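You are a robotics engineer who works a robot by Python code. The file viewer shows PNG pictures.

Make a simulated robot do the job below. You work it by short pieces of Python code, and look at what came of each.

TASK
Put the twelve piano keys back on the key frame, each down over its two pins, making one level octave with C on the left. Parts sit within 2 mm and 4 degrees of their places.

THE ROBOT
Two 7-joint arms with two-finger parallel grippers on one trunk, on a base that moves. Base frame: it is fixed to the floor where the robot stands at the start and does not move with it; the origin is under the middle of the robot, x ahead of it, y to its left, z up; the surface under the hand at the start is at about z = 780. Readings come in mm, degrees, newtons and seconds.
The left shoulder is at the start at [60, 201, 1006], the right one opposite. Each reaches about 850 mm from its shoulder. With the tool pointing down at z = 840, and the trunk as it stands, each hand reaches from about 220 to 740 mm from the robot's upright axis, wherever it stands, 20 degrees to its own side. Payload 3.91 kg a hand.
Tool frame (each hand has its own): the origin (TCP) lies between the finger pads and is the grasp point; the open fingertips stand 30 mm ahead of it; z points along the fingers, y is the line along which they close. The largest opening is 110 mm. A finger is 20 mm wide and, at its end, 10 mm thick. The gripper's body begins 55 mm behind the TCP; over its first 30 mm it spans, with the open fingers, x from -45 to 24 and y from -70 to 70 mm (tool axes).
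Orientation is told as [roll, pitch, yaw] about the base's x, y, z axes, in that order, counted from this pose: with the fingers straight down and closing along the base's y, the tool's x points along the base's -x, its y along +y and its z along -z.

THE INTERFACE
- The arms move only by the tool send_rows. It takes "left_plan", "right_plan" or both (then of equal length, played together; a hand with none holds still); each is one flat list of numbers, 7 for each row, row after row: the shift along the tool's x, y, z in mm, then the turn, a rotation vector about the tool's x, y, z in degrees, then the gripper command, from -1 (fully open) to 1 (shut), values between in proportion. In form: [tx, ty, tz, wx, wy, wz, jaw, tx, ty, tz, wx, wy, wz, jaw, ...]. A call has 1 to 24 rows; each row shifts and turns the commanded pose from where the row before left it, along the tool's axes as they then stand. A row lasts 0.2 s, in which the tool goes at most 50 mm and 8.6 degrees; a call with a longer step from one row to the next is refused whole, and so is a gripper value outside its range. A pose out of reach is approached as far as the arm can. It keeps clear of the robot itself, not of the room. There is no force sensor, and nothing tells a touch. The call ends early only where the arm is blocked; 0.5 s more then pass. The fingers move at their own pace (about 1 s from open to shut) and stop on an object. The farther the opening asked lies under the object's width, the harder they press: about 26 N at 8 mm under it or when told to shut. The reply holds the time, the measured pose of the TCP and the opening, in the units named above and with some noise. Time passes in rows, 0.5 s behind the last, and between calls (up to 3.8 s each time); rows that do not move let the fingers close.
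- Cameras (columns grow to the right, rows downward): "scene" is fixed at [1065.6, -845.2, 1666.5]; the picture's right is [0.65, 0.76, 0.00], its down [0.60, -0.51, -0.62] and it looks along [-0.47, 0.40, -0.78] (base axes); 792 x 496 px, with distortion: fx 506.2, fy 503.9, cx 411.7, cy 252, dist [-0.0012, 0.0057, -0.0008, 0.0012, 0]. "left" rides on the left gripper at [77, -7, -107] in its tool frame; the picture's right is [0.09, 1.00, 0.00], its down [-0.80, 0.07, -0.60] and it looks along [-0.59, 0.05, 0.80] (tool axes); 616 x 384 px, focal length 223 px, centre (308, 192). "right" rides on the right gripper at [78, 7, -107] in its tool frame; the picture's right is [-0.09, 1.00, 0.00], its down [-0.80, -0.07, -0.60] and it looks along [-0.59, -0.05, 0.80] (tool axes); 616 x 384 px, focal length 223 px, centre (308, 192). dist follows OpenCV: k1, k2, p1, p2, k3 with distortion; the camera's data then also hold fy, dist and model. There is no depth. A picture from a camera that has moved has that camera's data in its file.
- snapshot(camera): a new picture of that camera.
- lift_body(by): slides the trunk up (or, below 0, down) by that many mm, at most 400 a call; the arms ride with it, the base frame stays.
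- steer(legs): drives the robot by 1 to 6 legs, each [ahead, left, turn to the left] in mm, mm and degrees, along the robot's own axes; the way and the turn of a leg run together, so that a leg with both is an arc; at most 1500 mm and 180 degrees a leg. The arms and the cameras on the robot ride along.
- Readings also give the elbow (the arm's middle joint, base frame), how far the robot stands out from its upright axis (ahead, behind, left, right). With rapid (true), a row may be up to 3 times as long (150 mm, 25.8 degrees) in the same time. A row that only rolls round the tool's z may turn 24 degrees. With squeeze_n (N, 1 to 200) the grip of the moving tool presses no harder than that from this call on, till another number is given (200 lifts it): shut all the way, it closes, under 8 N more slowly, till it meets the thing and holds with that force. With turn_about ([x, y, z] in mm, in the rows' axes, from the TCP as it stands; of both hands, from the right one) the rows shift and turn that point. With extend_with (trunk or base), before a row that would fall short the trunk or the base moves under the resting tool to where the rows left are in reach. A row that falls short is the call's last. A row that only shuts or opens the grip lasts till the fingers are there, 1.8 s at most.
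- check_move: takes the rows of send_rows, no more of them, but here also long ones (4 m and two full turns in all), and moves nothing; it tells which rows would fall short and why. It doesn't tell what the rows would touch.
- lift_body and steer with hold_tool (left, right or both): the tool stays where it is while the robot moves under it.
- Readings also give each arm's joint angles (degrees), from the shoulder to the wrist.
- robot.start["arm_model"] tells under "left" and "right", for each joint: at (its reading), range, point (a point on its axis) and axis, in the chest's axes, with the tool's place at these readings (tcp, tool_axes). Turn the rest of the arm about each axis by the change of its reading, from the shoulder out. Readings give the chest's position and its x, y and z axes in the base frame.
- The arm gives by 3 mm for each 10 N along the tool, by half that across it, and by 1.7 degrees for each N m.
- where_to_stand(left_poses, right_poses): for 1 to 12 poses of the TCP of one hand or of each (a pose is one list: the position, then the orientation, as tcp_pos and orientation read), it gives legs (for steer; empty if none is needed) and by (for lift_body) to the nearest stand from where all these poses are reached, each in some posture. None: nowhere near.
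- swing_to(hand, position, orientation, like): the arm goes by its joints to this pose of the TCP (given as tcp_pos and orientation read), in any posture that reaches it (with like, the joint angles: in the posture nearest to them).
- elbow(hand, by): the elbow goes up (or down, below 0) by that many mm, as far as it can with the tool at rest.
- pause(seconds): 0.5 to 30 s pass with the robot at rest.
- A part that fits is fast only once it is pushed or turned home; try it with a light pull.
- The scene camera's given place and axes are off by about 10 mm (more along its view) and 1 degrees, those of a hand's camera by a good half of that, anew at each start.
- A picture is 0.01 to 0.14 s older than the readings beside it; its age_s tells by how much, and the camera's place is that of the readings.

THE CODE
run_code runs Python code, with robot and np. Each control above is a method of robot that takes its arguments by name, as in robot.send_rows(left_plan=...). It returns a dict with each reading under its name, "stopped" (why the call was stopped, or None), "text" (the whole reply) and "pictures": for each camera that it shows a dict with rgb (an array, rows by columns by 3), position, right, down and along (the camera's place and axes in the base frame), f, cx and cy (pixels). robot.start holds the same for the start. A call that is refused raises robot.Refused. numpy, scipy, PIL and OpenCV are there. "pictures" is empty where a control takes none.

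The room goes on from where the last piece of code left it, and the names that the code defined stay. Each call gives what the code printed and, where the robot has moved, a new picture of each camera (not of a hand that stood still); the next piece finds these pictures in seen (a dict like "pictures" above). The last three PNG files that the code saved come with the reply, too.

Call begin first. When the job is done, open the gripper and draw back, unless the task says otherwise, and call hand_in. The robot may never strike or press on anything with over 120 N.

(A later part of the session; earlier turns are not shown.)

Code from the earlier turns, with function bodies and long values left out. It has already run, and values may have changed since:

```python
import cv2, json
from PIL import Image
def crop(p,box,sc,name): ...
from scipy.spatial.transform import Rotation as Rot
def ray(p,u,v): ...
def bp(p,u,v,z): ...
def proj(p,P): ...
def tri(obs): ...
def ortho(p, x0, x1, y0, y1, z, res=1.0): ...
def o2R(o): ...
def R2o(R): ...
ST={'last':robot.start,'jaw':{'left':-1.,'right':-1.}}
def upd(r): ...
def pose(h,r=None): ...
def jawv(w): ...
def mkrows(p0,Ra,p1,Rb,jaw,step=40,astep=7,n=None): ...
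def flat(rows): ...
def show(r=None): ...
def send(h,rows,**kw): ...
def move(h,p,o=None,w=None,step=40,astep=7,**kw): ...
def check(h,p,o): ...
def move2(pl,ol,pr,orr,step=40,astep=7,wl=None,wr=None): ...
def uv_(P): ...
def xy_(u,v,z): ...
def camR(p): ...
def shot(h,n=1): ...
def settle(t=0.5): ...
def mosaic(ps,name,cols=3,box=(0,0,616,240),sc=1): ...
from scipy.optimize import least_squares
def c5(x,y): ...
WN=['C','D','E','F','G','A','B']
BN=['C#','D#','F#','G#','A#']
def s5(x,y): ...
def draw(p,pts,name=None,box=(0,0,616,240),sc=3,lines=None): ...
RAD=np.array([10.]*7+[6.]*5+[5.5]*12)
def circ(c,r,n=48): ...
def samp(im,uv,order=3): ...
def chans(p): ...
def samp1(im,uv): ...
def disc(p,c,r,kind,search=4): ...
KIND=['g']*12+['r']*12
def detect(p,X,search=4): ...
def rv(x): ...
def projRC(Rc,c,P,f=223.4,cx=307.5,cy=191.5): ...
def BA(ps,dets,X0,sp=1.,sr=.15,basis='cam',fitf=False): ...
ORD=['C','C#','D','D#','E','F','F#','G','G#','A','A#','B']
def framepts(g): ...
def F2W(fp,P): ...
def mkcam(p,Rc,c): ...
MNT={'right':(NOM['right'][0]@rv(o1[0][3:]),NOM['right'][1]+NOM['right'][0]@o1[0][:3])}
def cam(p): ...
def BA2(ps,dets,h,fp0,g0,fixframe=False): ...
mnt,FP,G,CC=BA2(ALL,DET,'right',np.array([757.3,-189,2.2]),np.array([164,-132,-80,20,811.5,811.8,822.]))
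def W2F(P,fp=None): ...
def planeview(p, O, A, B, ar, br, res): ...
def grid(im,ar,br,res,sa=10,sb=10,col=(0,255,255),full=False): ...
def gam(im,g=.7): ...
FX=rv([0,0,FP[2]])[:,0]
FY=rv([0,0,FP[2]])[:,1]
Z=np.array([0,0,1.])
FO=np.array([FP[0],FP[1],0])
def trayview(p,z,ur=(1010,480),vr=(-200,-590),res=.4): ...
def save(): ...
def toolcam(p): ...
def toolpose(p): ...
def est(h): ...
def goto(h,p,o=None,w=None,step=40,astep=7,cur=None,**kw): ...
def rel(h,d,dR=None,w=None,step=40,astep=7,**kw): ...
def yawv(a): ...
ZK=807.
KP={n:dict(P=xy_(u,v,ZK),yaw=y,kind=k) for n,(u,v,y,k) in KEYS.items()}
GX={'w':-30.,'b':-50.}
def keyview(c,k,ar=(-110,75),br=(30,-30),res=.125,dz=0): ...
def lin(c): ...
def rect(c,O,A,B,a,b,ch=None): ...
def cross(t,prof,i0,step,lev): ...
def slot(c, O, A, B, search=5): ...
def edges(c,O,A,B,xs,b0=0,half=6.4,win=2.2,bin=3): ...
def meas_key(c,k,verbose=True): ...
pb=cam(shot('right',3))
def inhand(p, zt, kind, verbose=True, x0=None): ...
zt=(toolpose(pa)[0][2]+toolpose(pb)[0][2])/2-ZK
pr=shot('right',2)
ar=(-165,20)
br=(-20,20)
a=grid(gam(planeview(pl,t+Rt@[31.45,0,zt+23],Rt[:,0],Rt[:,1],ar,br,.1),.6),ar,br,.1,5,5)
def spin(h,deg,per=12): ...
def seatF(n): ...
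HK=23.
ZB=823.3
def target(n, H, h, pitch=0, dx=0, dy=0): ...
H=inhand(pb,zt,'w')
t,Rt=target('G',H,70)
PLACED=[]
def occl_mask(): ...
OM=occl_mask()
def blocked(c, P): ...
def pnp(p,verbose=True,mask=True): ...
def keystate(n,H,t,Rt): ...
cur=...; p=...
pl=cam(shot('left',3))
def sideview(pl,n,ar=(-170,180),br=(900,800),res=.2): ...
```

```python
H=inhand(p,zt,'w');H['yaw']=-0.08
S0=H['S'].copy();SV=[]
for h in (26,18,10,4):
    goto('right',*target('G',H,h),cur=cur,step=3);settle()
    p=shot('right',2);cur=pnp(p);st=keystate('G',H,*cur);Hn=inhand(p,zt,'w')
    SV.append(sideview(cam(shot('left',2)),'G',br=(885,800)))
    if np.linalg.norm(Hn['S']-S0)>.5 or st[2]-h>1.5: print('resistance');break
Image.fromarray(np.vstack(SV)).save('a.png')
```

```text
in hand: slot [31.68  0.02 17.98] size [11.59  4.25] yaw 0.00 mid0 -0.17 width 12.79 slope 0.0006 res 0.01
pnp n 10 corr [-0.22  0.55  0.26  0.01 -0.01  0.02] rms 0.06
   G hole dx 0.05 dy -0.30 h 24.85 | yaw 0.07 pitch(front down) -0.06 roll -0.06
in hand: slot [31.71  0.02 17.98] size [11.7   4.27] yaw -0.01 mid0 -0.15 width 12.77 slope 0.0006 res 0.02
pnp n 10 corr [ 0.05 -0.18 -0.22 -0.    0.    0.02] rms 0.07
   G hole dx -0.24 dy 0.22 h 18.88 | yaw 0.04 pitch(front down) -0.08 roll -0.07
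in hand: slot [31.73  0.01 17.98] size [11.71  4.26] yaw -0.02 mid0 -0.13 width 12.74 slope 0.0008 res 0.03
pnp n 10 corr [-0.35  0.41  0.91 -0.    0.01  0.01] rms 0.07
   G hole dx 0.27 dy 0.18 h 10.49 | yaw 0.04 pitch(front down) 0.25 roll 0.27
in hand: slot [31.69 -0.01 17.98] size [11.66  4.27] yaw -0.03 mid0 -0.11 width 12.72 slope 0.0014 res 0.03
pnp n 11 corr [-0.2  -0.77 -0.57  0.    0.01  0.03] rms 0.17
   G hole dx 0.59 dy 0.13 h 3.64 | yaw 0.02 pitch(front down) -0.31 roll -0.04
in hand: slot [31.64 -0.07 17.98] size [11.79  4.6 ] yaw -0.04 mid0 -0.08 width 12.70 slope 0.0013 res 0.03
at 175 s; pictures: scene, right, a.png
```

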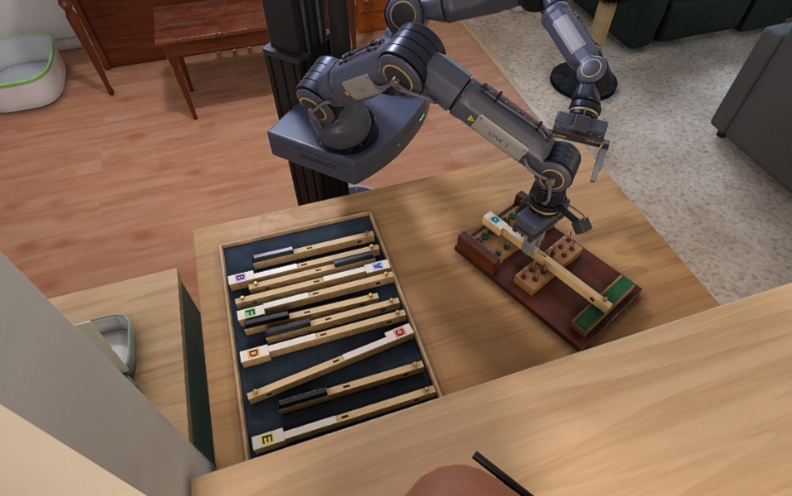

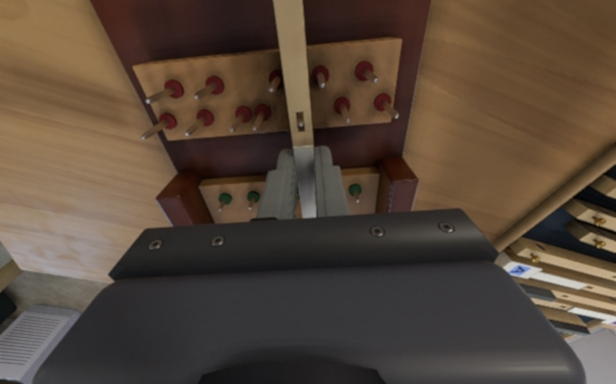

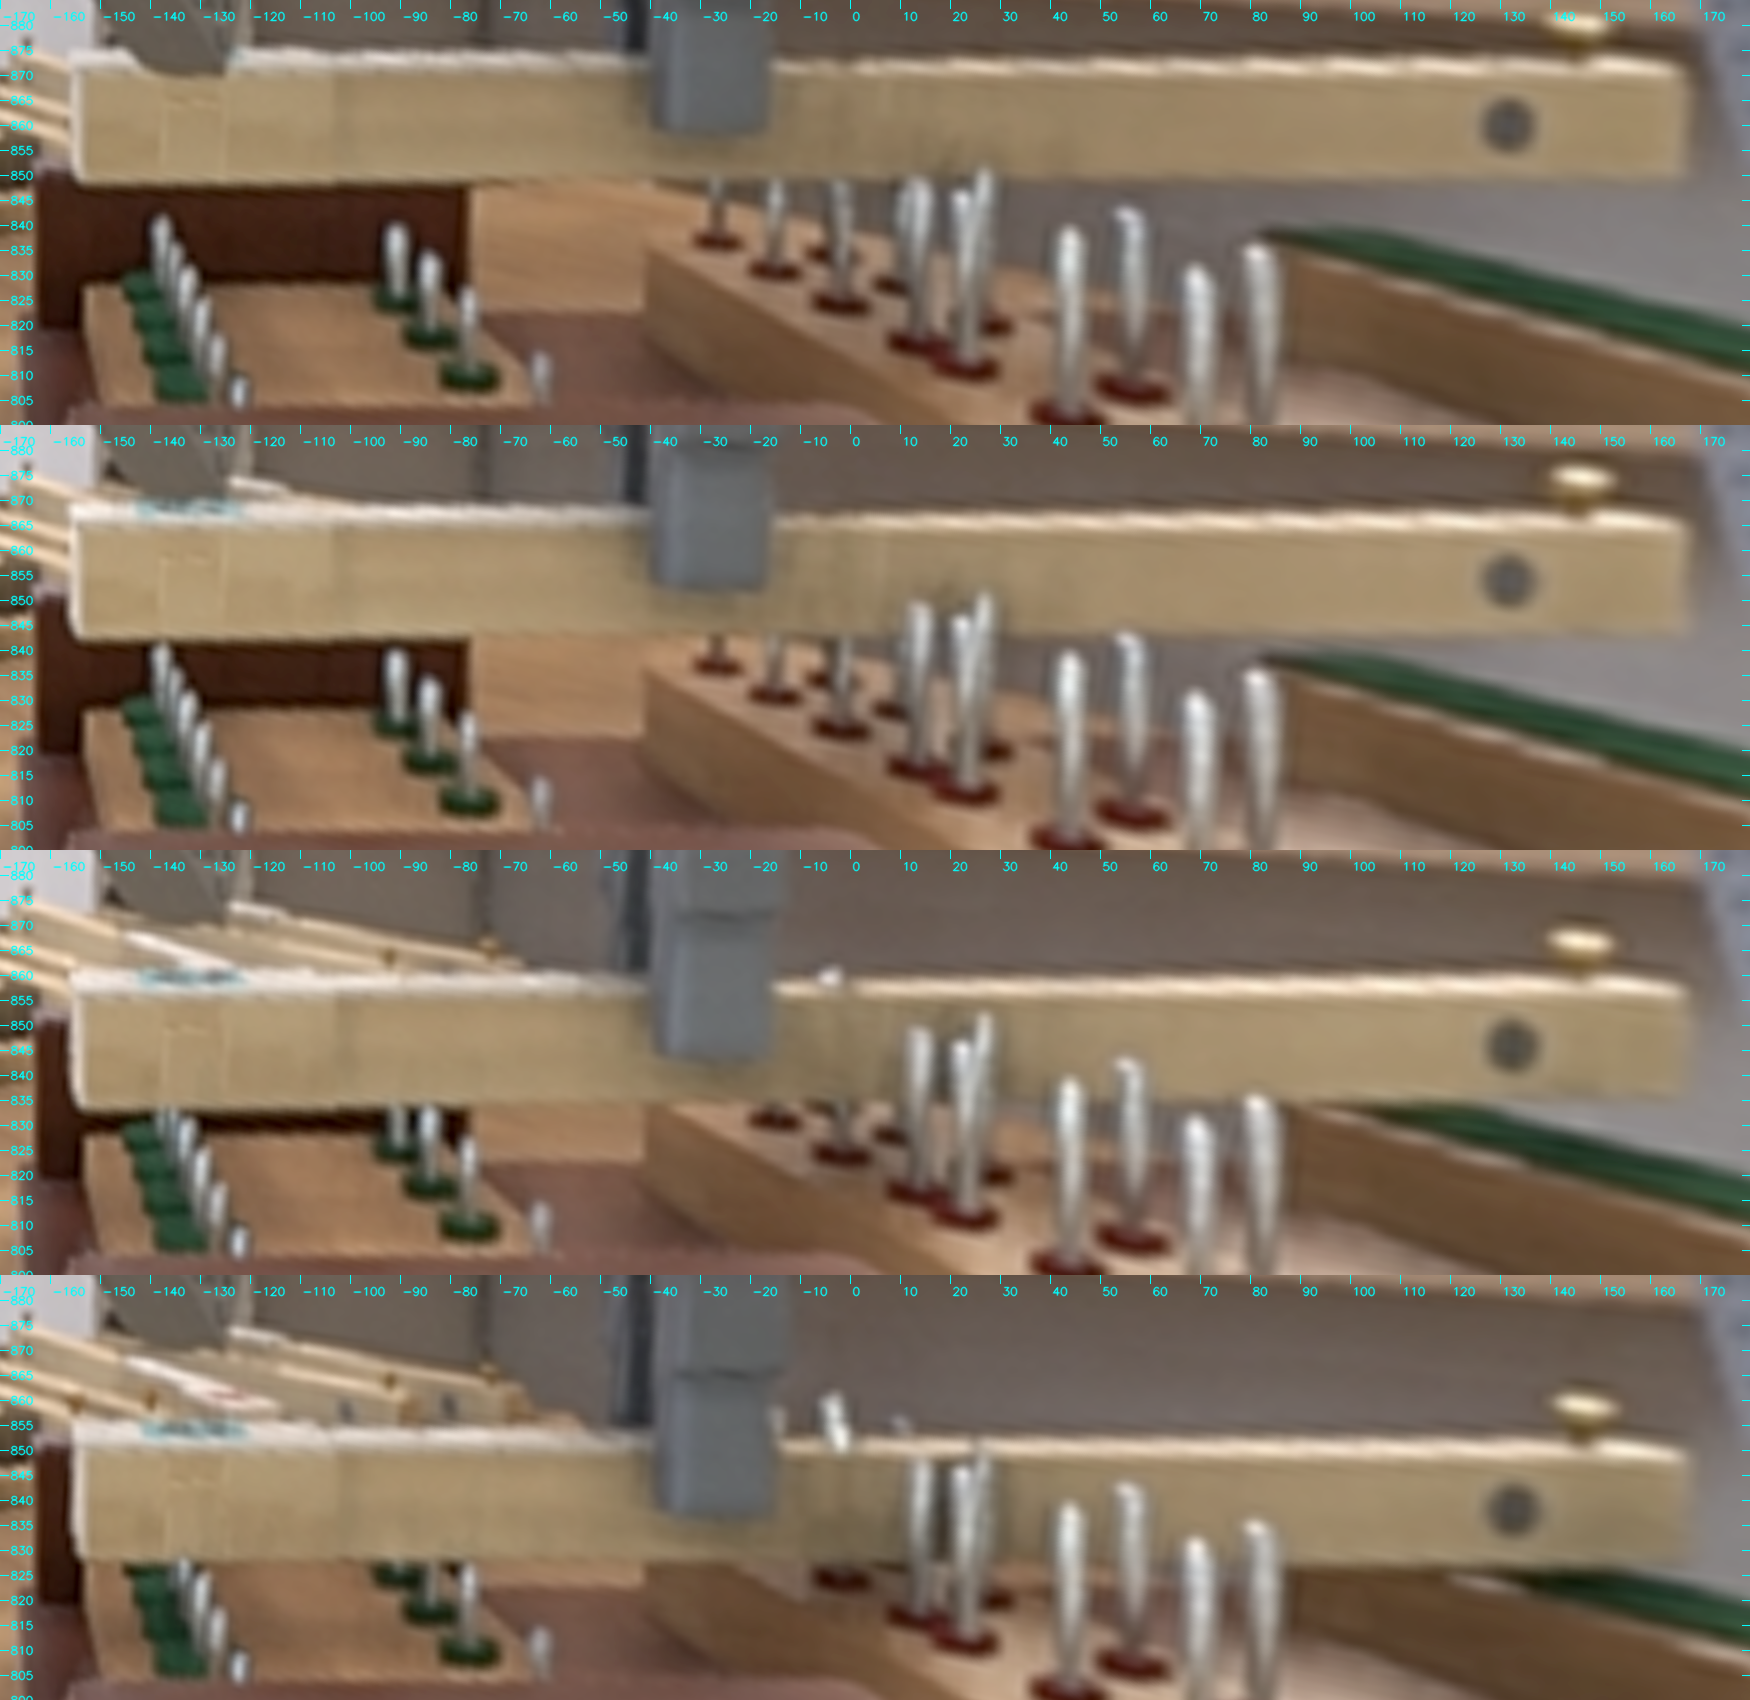

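```python
goto('right',*target('G',H,0.3),cur=cur,step=2);settle()
p=shot('right',2);cur=pnp(p);st=keystate('G',H,*cur)
SV=[sideview(cam(shot('left',2)),'G',br=(885,800))]
ST['jaw']['right']=jawv(18);send('right',[[0,0,0,0,0,0,jawv(18)]]);settle();print(ST['last']['right_gripper_width'])
SV.append(sideview(cam(shot('left',2)),'G',br=(885,800)))
rel('right',[0,0,20],step=7);rel('right',[0,0,30],step=15);settle()
SV.append(sideview(cam(shot('left',2)),'G',br=(885,800)))
Image.fromarray(np.vstack(SV)).save('a.png')
PLACED.append('G')
def truecam(p,cur):
    Rm,Pm=MNT[p['hand']];return mkcam(p,cur[1]@Rm,cur[0]+cur[1]@Pm)
p=shot('right',3);cur=pnp(p);c=truecam(p,cur)
def topview(c,z=845.5,ar=(100,-100),br=(70,-170),res=.2):
    return grid(planeview(c,FO+[0,0,z],FY,FX,ar,br,res),ar,br,res,10,10)
Image.fromarray(topview(c)).save('b.png')
print(edges(c,F2W(FP,seatF('G')+[0,0,845.5])[0],FX,FY,np.arange(-60,60,10)).T)
```

```text
pnp n 10 corr [-0.95  0.08 -0.89 -0.01  0.01 -0.02] rms 0.07
   G hole dx -0.40 dy -0.47 h 0.30 | yaw -0.06 pitch(front down) 0.12 roll 0.33
18.1
pnp n 11 corr [-0.5  -0.23 -0.44  0.    0.01  0.03] rms 0.07
[[-60.   -50.   -40.   -30.   -20.   -10.     0.    10.    20.    30.    40.    50.  ]
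 [ -6.95  -6.7   -6.7   -6.65  -6.7   -6.8   -6.7   -6.7   -6.7   -6.65  -6.75  -6.7 ]
 [  6.25   6.2    6.2    6.2    6.15   6.     6.05   6.     6.     5.95   6.     6.  ]]
at 180 s; pictures: scene, right, a.png, b.png
```

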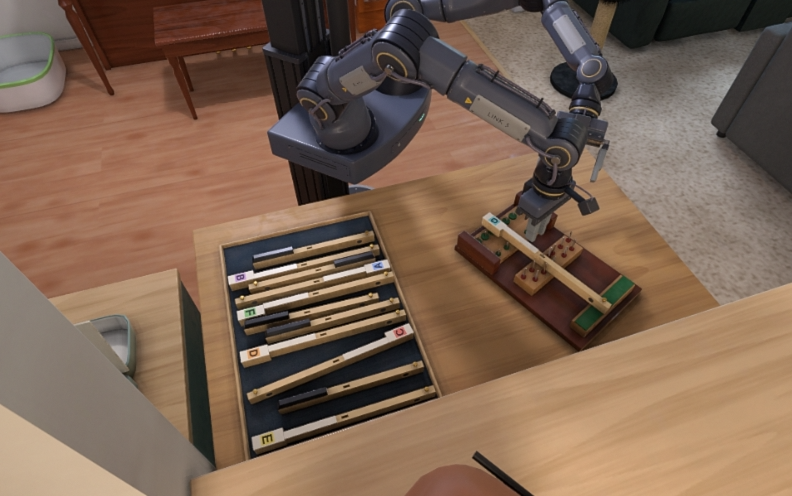

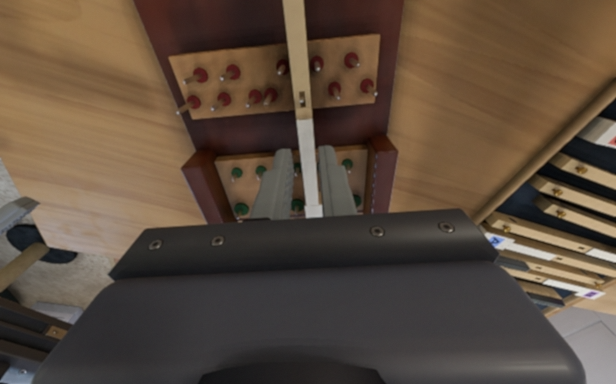

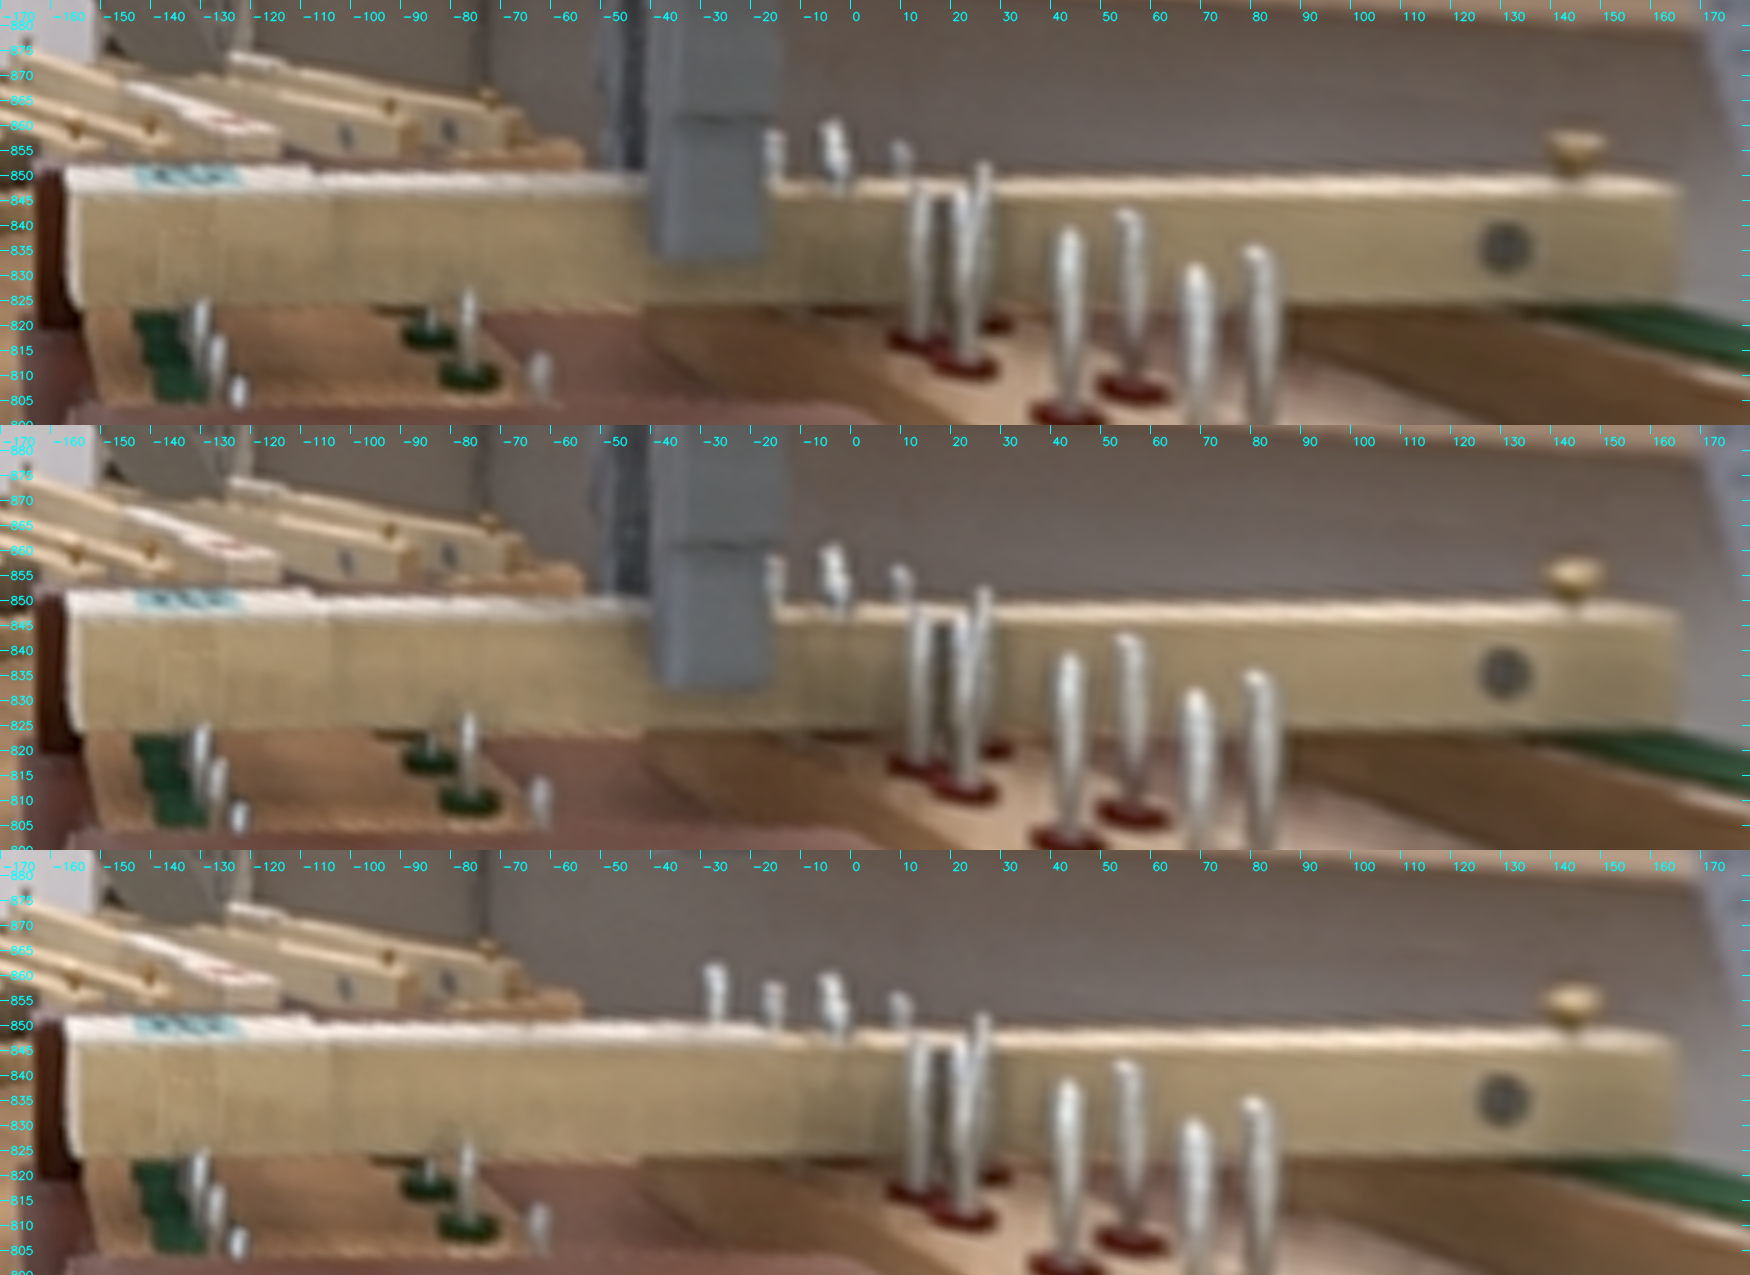

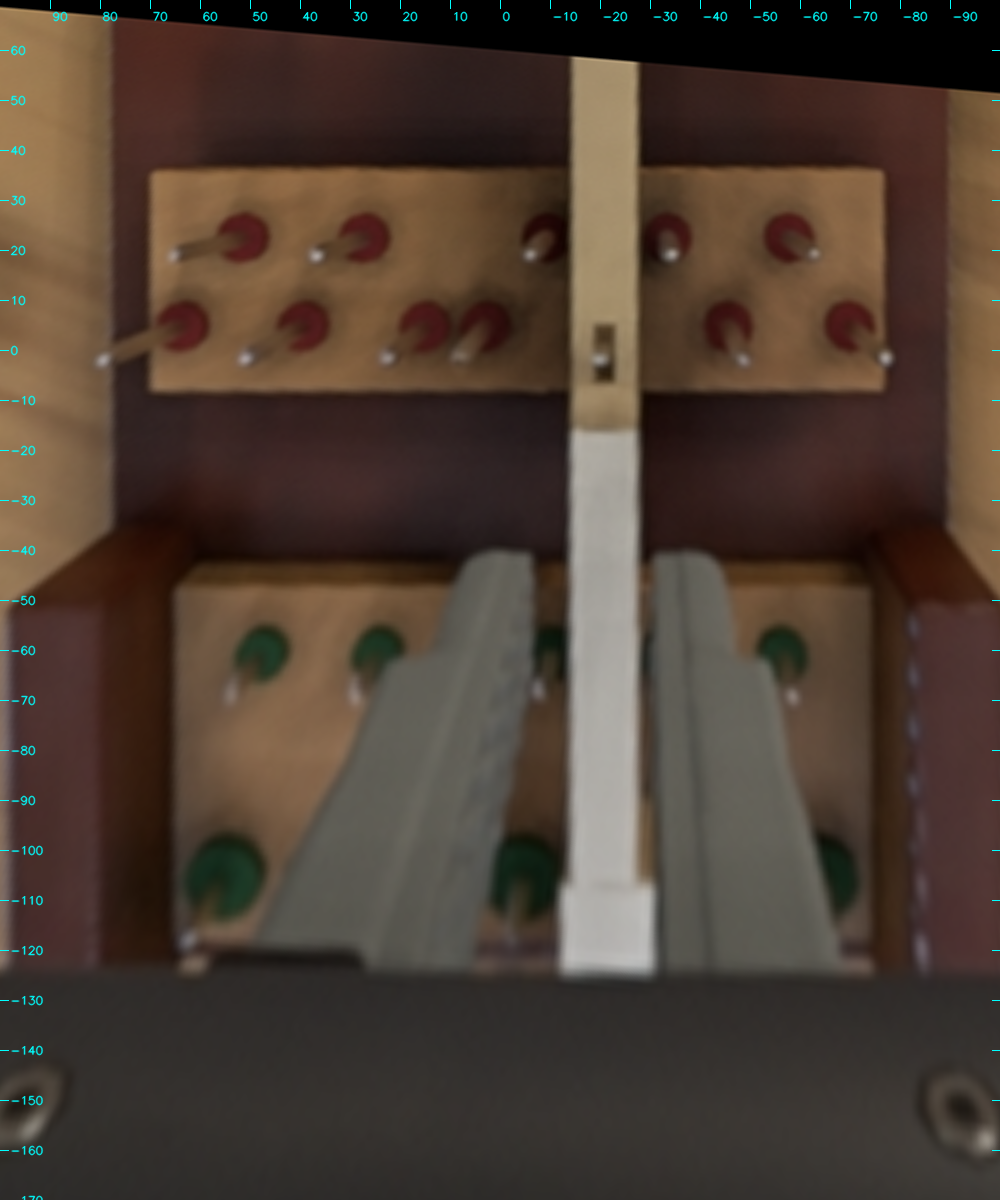

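```python
HK=22.3
WP=np.array([610,-370,950.])
def curyaw():
    y=ST['last']['right_orientation'][2];q7=ST['last']['right_joint angles'][6]
    return y+360 if (y<-100 and q7<-60) else y
def glide(P,yaw,step=35,per=8):
    t,Rt=est('right');y0=curyaw()
    n=int(max(1,np.ceil(np.linalg.norm(np.array(P)-t)/step),np.ceil(abs(yaw-y0)/per)))
    rows=[];pp,RR=t,Rt
    for i in range(1,n+1):
        p1=t+(np.array(P)-t)*i/n;R1_=o2R([0,0,y0+(yaw-y0)*i/n])
        rows+=mkrows(pp,RR,p1,R1_,ST['jaw']['right'],n=1);pp,RR=p1,R1_
    return send('right',rows)
def tyaw(k): 
    y=k['yaw']-180
    return y+360 if y<-180 else y
def gripP(k): return k['P']+GX[k['kind']]*yawv(k['yaw'])
def hover(n,w,z=50):
    k=KP[n]
    ST['jaw']['right']=jawv(w)
    t,_=est('right')
    if t[2]<925: rel('right',[0,0,935-t[2]])
    y0=curyaw();y1=tyaw(k)
    if t[1]>-330: glide(WP,max(y1,y0-100))
    P=gripP(k)
    glide([P[0],P[1],920],y1)
    goto('right',P+[0,0,z],[0,0,y1],step=25);settle()
    p=cam(shot('right',2));KP[n]=k=meas_key(p,k)
    goto('right',gripP(k)+[0,0,z],[0,0,tyaw(k)],cur=toolpose(p),step=10);settle()
    p=cam(shot('right',2));KP[n]=k=meas_key(p,k)
    err=toolpose(p)[0]-gripP(k);print('err along %.2f across %.2f z %.2f yaw %.2f'%(err@yawv(k['yaw']),err@yawv(k['yaw']+90),err[2],R2o(toolpose(p)[1])[2]-tyaw(k)),'w',ST['last']['right_gripper_width'],ST['last']['right_joint angles'])
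    im=keyview(p,k,br=(40,-40))
    for sgn in(1,-1):
        g=GX[k['kind']];a=[(g-10+110)/.125,(g+10+110)/.125];b=[(40-sgn*w/2)/.125,(40-sgn*(w/2+10.5))/.125]
        cv2.rectangle(im,(int(a[0]),int(b[0])),(int(a[1]),int(b[1])),(255,0,255),1)
    Image.fromarray(im).save('a.png')
    return p
goto('left',[640,25,925],[0,-50,-60])
p=hover('A',17.5)
```

```text
slot [-0.83 -0.88 11.72  4.16] dyaw -0.09 mid0 -0.91 w 12.77 n 13 res 0.02
slot [ 0.84  0.29 11.8   3.94] dyaw -0.04 mid0 0.35 w 12.68 n 13 res 0.01
err along -0.83 across 0.62 z 49.10 yaw 0.08 w 18.1 [24.8, 17.0, -37.9, 107.1, 0.8, 41.9, -105.3]
at 189 s; pictures: scene, right, left, a.png
```

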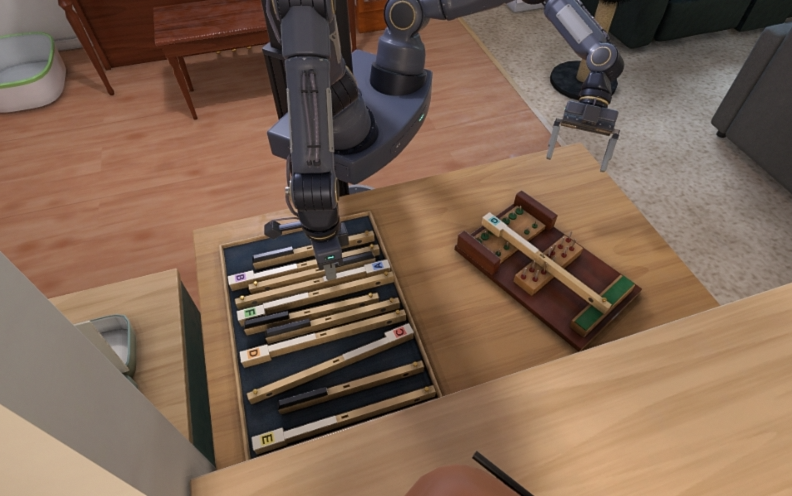

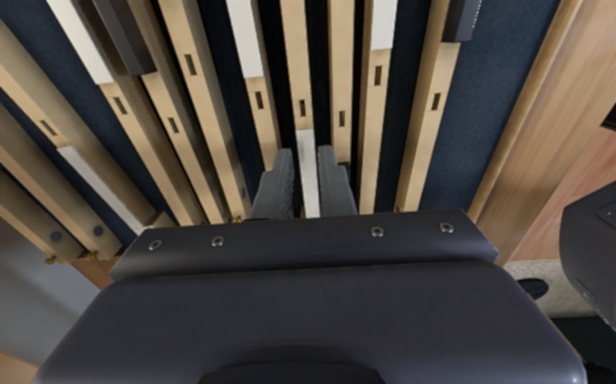

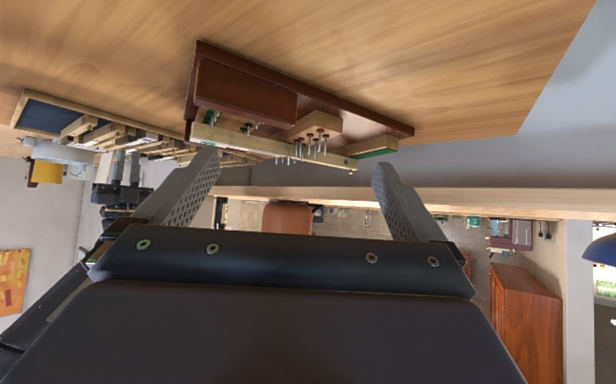

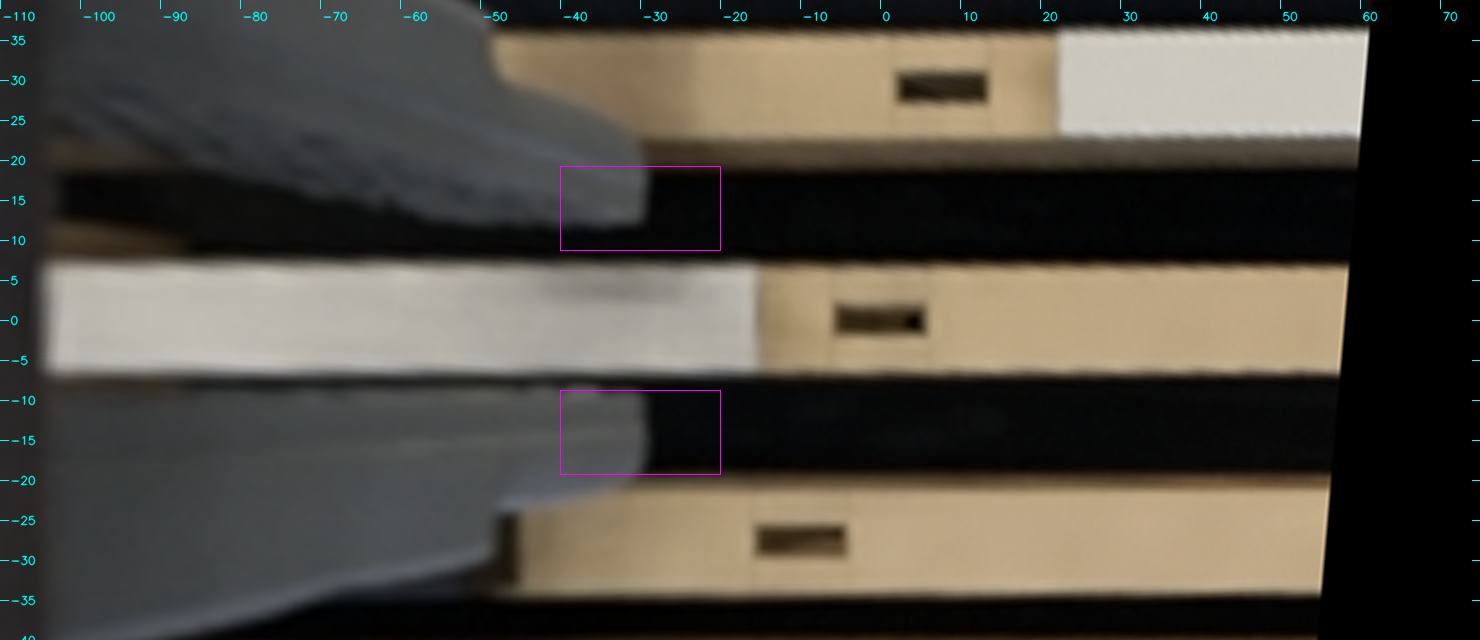

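```python
def grab(n,p,d=11,off=0.,ztop=0.,tol=.7):
    # d: depth of the tips under the wood's top (negative: above it); ztop: height of what the tips must pass
    k=KP[n]
    def aim(): return gripP(KP[n])+off*yawv(KP[n]['yaw']+90)
    for it in range(4):
        goto('right',aim()+[0,0,35+ztop],[0,0,tyaw(KP[n])],cur=toolpose(p),step=8);settle()
        p=cam(shot('right',2));KP[n]=k=meas_key(p,KP[n],False)
        err=toolpose(p)[0]-aim();ey=R2o(toolpose(p)[1])[2]-tyaw(k)
        print('  above: along %.2f across %.2f z %.2f yaw %.2f'%(err@yawv(k['yaw']),err@yawv(k['yaw']+90),err[2],ey))
        if abs(err@yawv(k['yaw']+90))<tol: break
    goto('right',aim()+[0,0,30-d],[0,0,tyaw(k)],cur=toolpose(p),step=4);settle()
    pa=cam(shot('right',2));k=meas_key(pa,k,False);err=toolpose(pa)[0]-gripP(k)
    print('  down: along %.2f across %.2f z %.2f (want %.1f)'%(err@yawv(k['yaw']),err@yawv(k['yaw']+90),err[2],30-d),R2o(toolpose(pa)[1]))
    if abs(err[2]-(30-d))>2.5: print('NOT DOWN');return None
    ST['jaw']['right']=1.;send('right',[[0,0,0,0,0,0,1.]]);settle()
    pb=cam(shot('right',3));zt=(toolpose(pa)[0][2]+toolpose(pb)[0][2])/2-ZK
    print('  width',ST['last']['right_gripper_width'],'zt %.2f'%zt,R2o(toolpose(pb)[1]))
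    H=inhand(pb,zt,k['kind']);H['zt']=zt
    # the key lay level: its tilt in the hand is the hand's tilt then
    Rt=Rot.from_matrix([toolpose(pa)[1],toolpose(pb)[1]]).mean().as_matrix()
    H['up']=Rt.T@Z
    rel('right',[0,0,32],step=6);settle();pc=shot('right',3);H2=inhand(pc,zt,k['kind'])
    rel('right',[0,0,60],step=20)
    return H
H=grab('A',p,11,off=.3)
```

```text
above: along 0.23 across -0.37 z 36.40 yaw 0.09
  down: along -1.19 across 0.45 z 19.77 (want 19.0) [ 0.29  0.02 68.42]
  width 12.2 zt 19.59 [-0.09 -0.16 68.51]
in hand: slot [30.4   0.01 19.59] size [11.78  4.16] yaw -0.09 mid0 -0.05 width 12.76 slope 0.0010 res 0.02
in hand: slot [30.4   0.02 19.59] size [11.81  4.2 ] yaw -0.07 mid0 -0.11 width 12.87 slope 0.0012 res 0.03
at 197 s; pictures: scene, right
```

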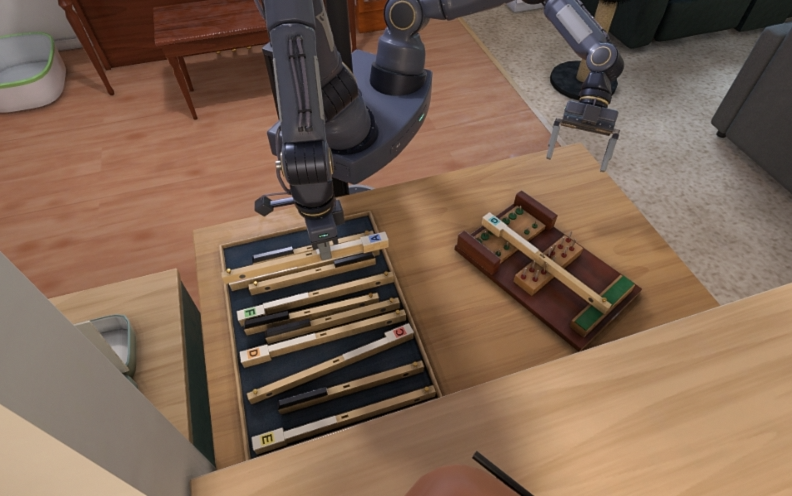

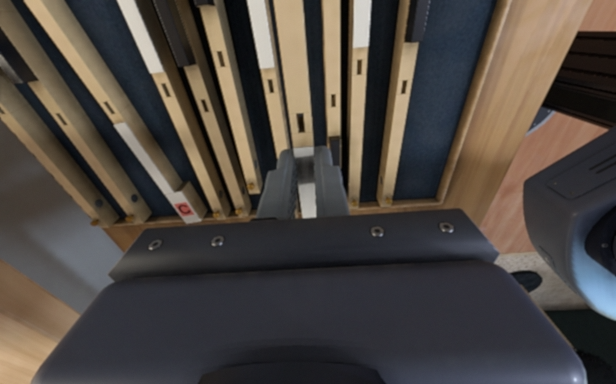

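```python
def target(n,H,h,pitch=0,dx=0,dy=0,dyaw=0):
    Rt=o2R([0,0,FP[2]+180-H['yaw']+dyaw])
    pk=np.degrees(np.arcsin(H.get('up',np.array([0,0,-1.]))[0]))+H.get('sag',0)   # key's rear is lower than the tool's x by pk
    Rt=Rot.from_rotvec(-np.radians(pitch+pk)*FY).as_matrix()@Rt   # + = front down
    W=F2W(FP,seatF(n)+[dx,dy,ZB+h])[0]
    return W-Rt@holeT(H),Rt
def keyaxes(H):
    pk=np.arcsin(H.get('up',np.array([0,0,-1.]))[0])+np.radians(H.get('sag',0));a=np.radians(H['yaw'])
    ax=np.array([np.cos(a)*np.cos(pk),-np.sin(a),np.sin(pk)]);up=np.array([np.sin(pk),0,-np.cos(pk)])
    return ax,up
def holeT(H): return H['S']-HK*keyaxes(H)[1]
def keystate(n,H,t,Rt):
    hole=W2F(t+Rt@holeT(H))[0]-seatF(n)-[0,0,ZB]
    ax,up=[rv([0,0,-FP[2]])@Rt@a for a in keyaxes(H)]
    o=np.r_[hole,np.degrees(np.arctan2(ax[1],ax[0])),np.degrees(np.arcsin(ax[2])),np.degrees(np.arcsin(up[1]))]
    print('   %s dx %.2f dy %.2f h %.2f | yaw %.2f pitch %.2f roll %.2f'%(n,*o),end='')
    return o
def look(n,H,nim=2):
    p=shot('right',nim);cur=pnp(p,False);st=keystate(n,H,*cur);Hn=inhand(p,H['zt'],H['kind'],False,H['S'][0])
    print(' | slot moved',(Hn['S']-H['S'])[:2],'kyaw %.2f'%Hn['yaw'],'| vs reading',cur[0]-toolpose(p)[0])
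    ST['p']=p;ST['cur']=cur;ST['Hn']=Hn
    return st
def carry(n,H):
    t,_=est('right')
    if t[2]<925: rel('right',[0,0,935-t[2]])
    y0=curyaw()
    if y0<0: glide([560,-470,950],y0+30)
    glide(WP,150)
    t,Rt=target(n,H,75);glide(t,182)
    goto('right',*target(n,H,50),step=15);settle();look(n,H)
def step_to(n,H,h,tries=1,tol=(.5,.35,.15),sp=3,**kw):
    for it in range(tries):
        goto('right',*target(n,H,h,**kw),cur=ST['cur'],step=sp);settle()
        st=look(n,H)
        if abs(st[0]-kw.get('dx',0))<tol[0] and abs(st[1]-kw.get('dy',0))<tol[1] and abs(st[3]-kw.get('dyaw',0))<tol[2]: break
    ok=np.linalg.norm(ST['Hn']['S']-H['S'])<.8 and st[2]-h<2
    if not ok: print('RESISTANCE?')
    return ok
H['yaw']=-.08
carry('A',H)
step_to('A',H,35,4,sp=8,dyaw=.2)
Image.fromarray(sideview(cam(shot('left',2)),'A')).save('a.png')
Image.fromarray(topview(truecam(ST['p'],ST['cur']))).save('b.png');show()
```

```text
A dx -0.83 dy -0.27 h 51.59 | yaw -0.22 pitch -0.02 roll -0.18 | slot moved [ 0.05 -0.01] kyaw -0.06 | vs reading [-0.44 -0.01  0.21]
   A dx 0.87 dy 0.01 h 34.42 | yaw 0.24 pitch -0.13 roll 0.48 | slot moved [ 0.05 -0.01] kyaw -0.05 | vs reading [-0.18 -0.    0.51]
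   A dx -0.14 dy 0.97 h 33.99 | yaw 0.24 pitch -0.13 roll -0.40 | slot moved [ 0.03 -0.01] kyaw -0.04 | vs reading [-0.82  0.08  0.19]
   A dx 0.31 dy 0.14 h 34.92 | yaw 0.25 pitch 0.09 roll -0.12 | slot moved [ 0.02 -0.02] kyaw -0.05 | vs reading [ 0.15 -0.53  0.5 ]
left [638.8, 23.8, 921.9] [0.1, -49.9, -59.9] w 110.0 q [10.8, 65.2, 45.7, 65.1, -16.5, 48.1, -66.2] el [262.5, 239.7, 1117.7]
right [728.3, -238.5, 899.4] [-0.2, 0.0, -177.6] w 12.2 q [3.7, 45.9, -9.0, 63.0, -14.3, 68.4, -163.6] el [447.6, -332.7, 1222.0]
base [55.2, -179.7, 23.8] chest [57.1, -181.7, 1005.9] out [692.0, 287.0, 385.0, 383.0] t 207.2 stopped None
at 207 s; pictures: scene, right, a.png, b.png
```

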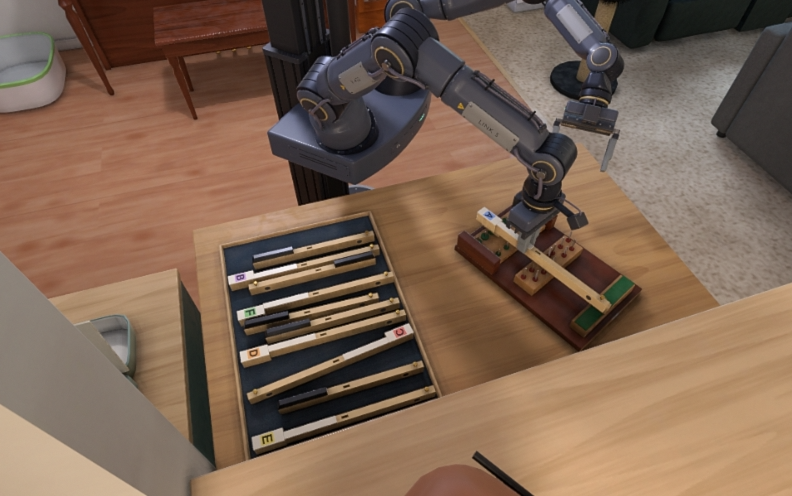

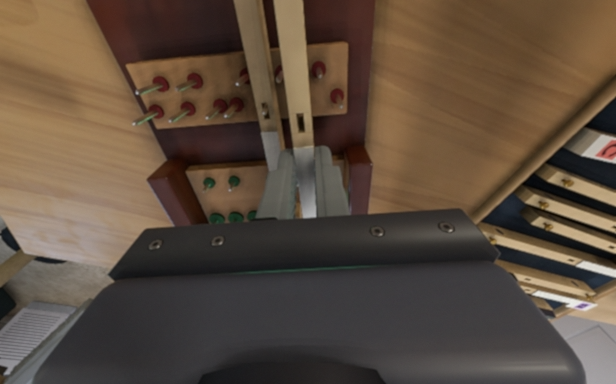

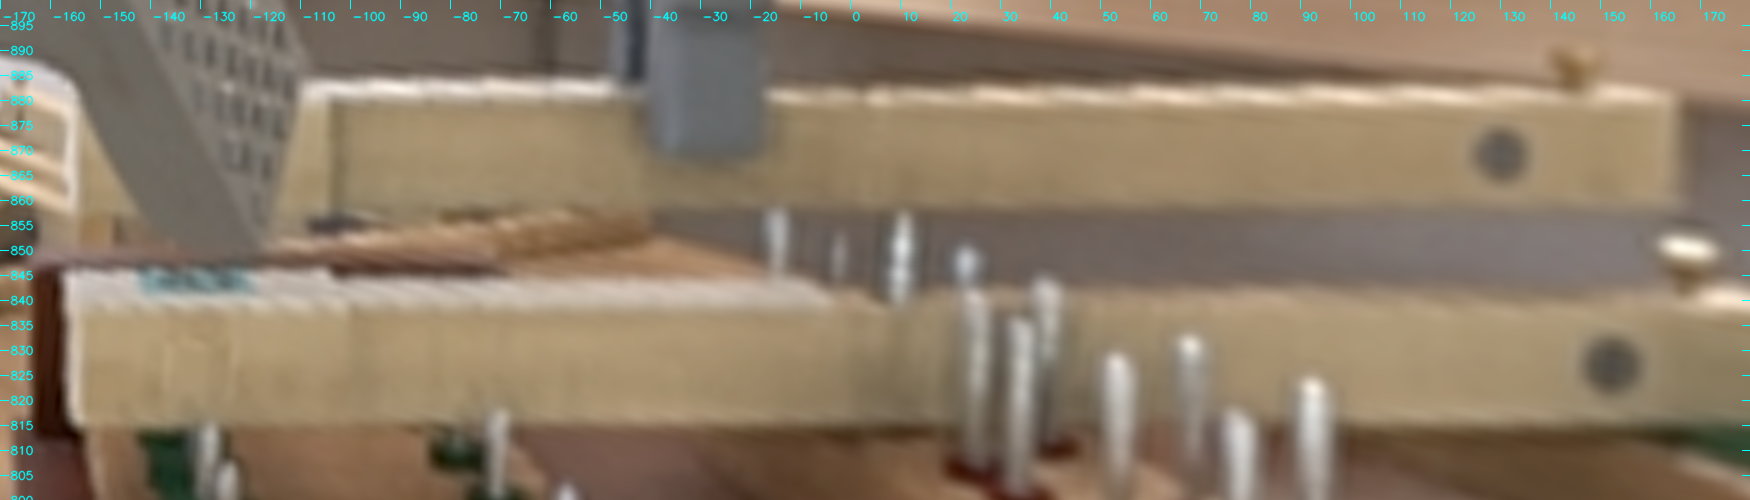

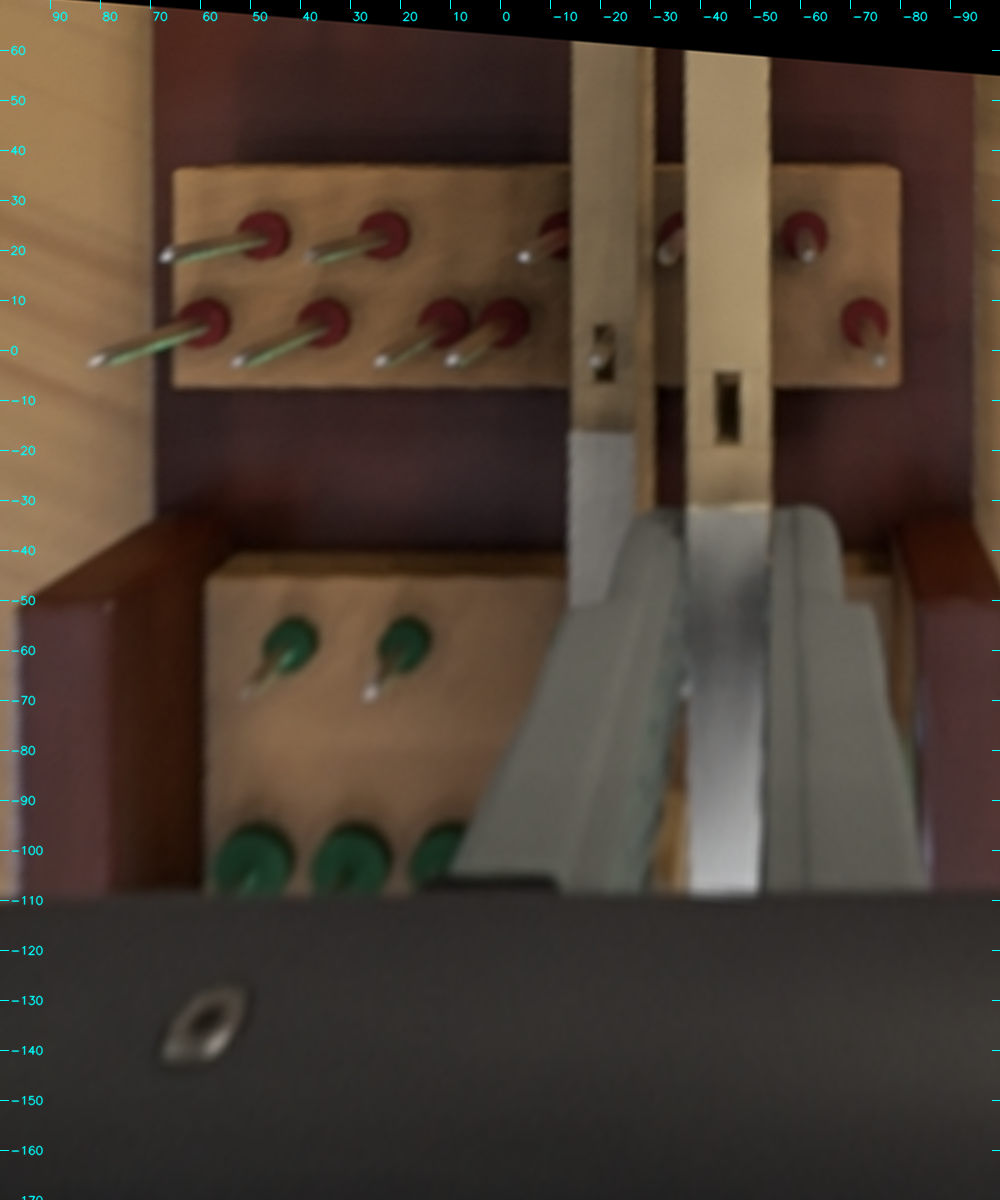

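```python
def step_to(n,H,h,tries=1,tol=(.6,.45,.15),sp=3,gain=.7,**kw):
    for it in range(tries):
        t1,R1_=target(n,H,h,**kw);t0,R0_=ST['cur']
        Rg=R0_@Rot.from_rotvec(gain*Rot.from_matrix(R0_.T@R1_).as_rotvec()).as_matrix()
        h0=t0+R0_@holeT(H);h1=t1+R1_@holeT(H);hg=h0+(h1-h0)*[gain,gain,1]
        if np.linalg.norm((h1-h0)[:2])>3: hg=h1
        if np.degrees(Rot.from_matrix(R0_.T@R1_).magnitude())>.9: Rg=R1_
        goto('right',hg-Rg@holeT(H),Rg,cur=ST['cur'],step=sp,astep=.6);settle()
        st=look(n,H)
        if abs(st[0]-kw.get('dx',0))<tol[0] and abs(st[1]-kw.get('dy',0))<tol[1] and abs(st[3]-kw.get('dyaw',0))<tol[2]: break
    ok=np.linalg.norm(ST['Hn']['S']-H['S'])<.8 and st[2]-h<2
    if not ok: print('RESISTANCE?')
    return ok
def release(n,w=17):
    ST['jaw']['right']=jawv(w);send('right',[[0,0,0,0,0,0,jawv(w)]]);settle();print('opened',ST['last']['right_gripper_width'])
    rel('right',[0,0,20],step=5);rel('right',[0,0,30],step=15);settle()
    if n not in PLACED: PLACED.append(n)
    p=shot('right',3);cur=pnp(p);c=truecam(p,cur);ST['p']=p;ST['cur']=cur
    Image.fromarray(topview(c,br=(70,-130))).save('b.png')
    Image.fromarray(sideview(cam(shot('left',2)),n,br=(885,800))).save('a.png')
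ok=True
for h,dyaw in((27,.2),(19,.2),(10,.1),(4,0),(.5,0)):
    ok=step_to('A',H,h,dyaw=dyaw)
    if not ok: break
if ok: release('A')
```

```text
A dx 0.14 dy -0.96 h 27.34 | yaw 0.23 pitch 0.05 roll -0.12 | slot moved [ 0.04 -0.01] kyaw -0.03 | vs reading [-0.79 -0.63 -0.37]
   A dx 0.23 dy -0.50 h 19.47 | yaw 0.28 pitch 0.00 roll 0.54 | slot moved [ 0.05 -0.01] kyaw -0.04 | vs reading [ 0.33 -0.12  0.52]
   A dx 0.08 dy -0.57 h 10.11 | yaw 0.16 pitch 0.25 roll -0.20 | slot moved [ 0.03 -0.05] kyaw -0.05 | vs reading [-0.05 -0.66  0.07]
   A dx -0.58 dy -0.54 h 4.38 | yaw 0.12 pitch -0.16 roll 0.19 | slot moved [ 0.03 -0.01] kyaw -0.02 | vs reading [-0.49 -0.37 -0.11]
   A dx -0.23 dy 0.02 h 0.52 | yaw -0.17 pitch -0.02 roll 0.07 | slot moved [-0.06 -0.14] kyaw -0.01 | vs reading [-0.15 -0.58  0.11]
opened 17.2
pnp n 8 corr [-0.61 -0.33  0.48  0.    0.03 -0.01] rms 0.06
at 219 s; pictures: scene, right, b.png, a.png
```

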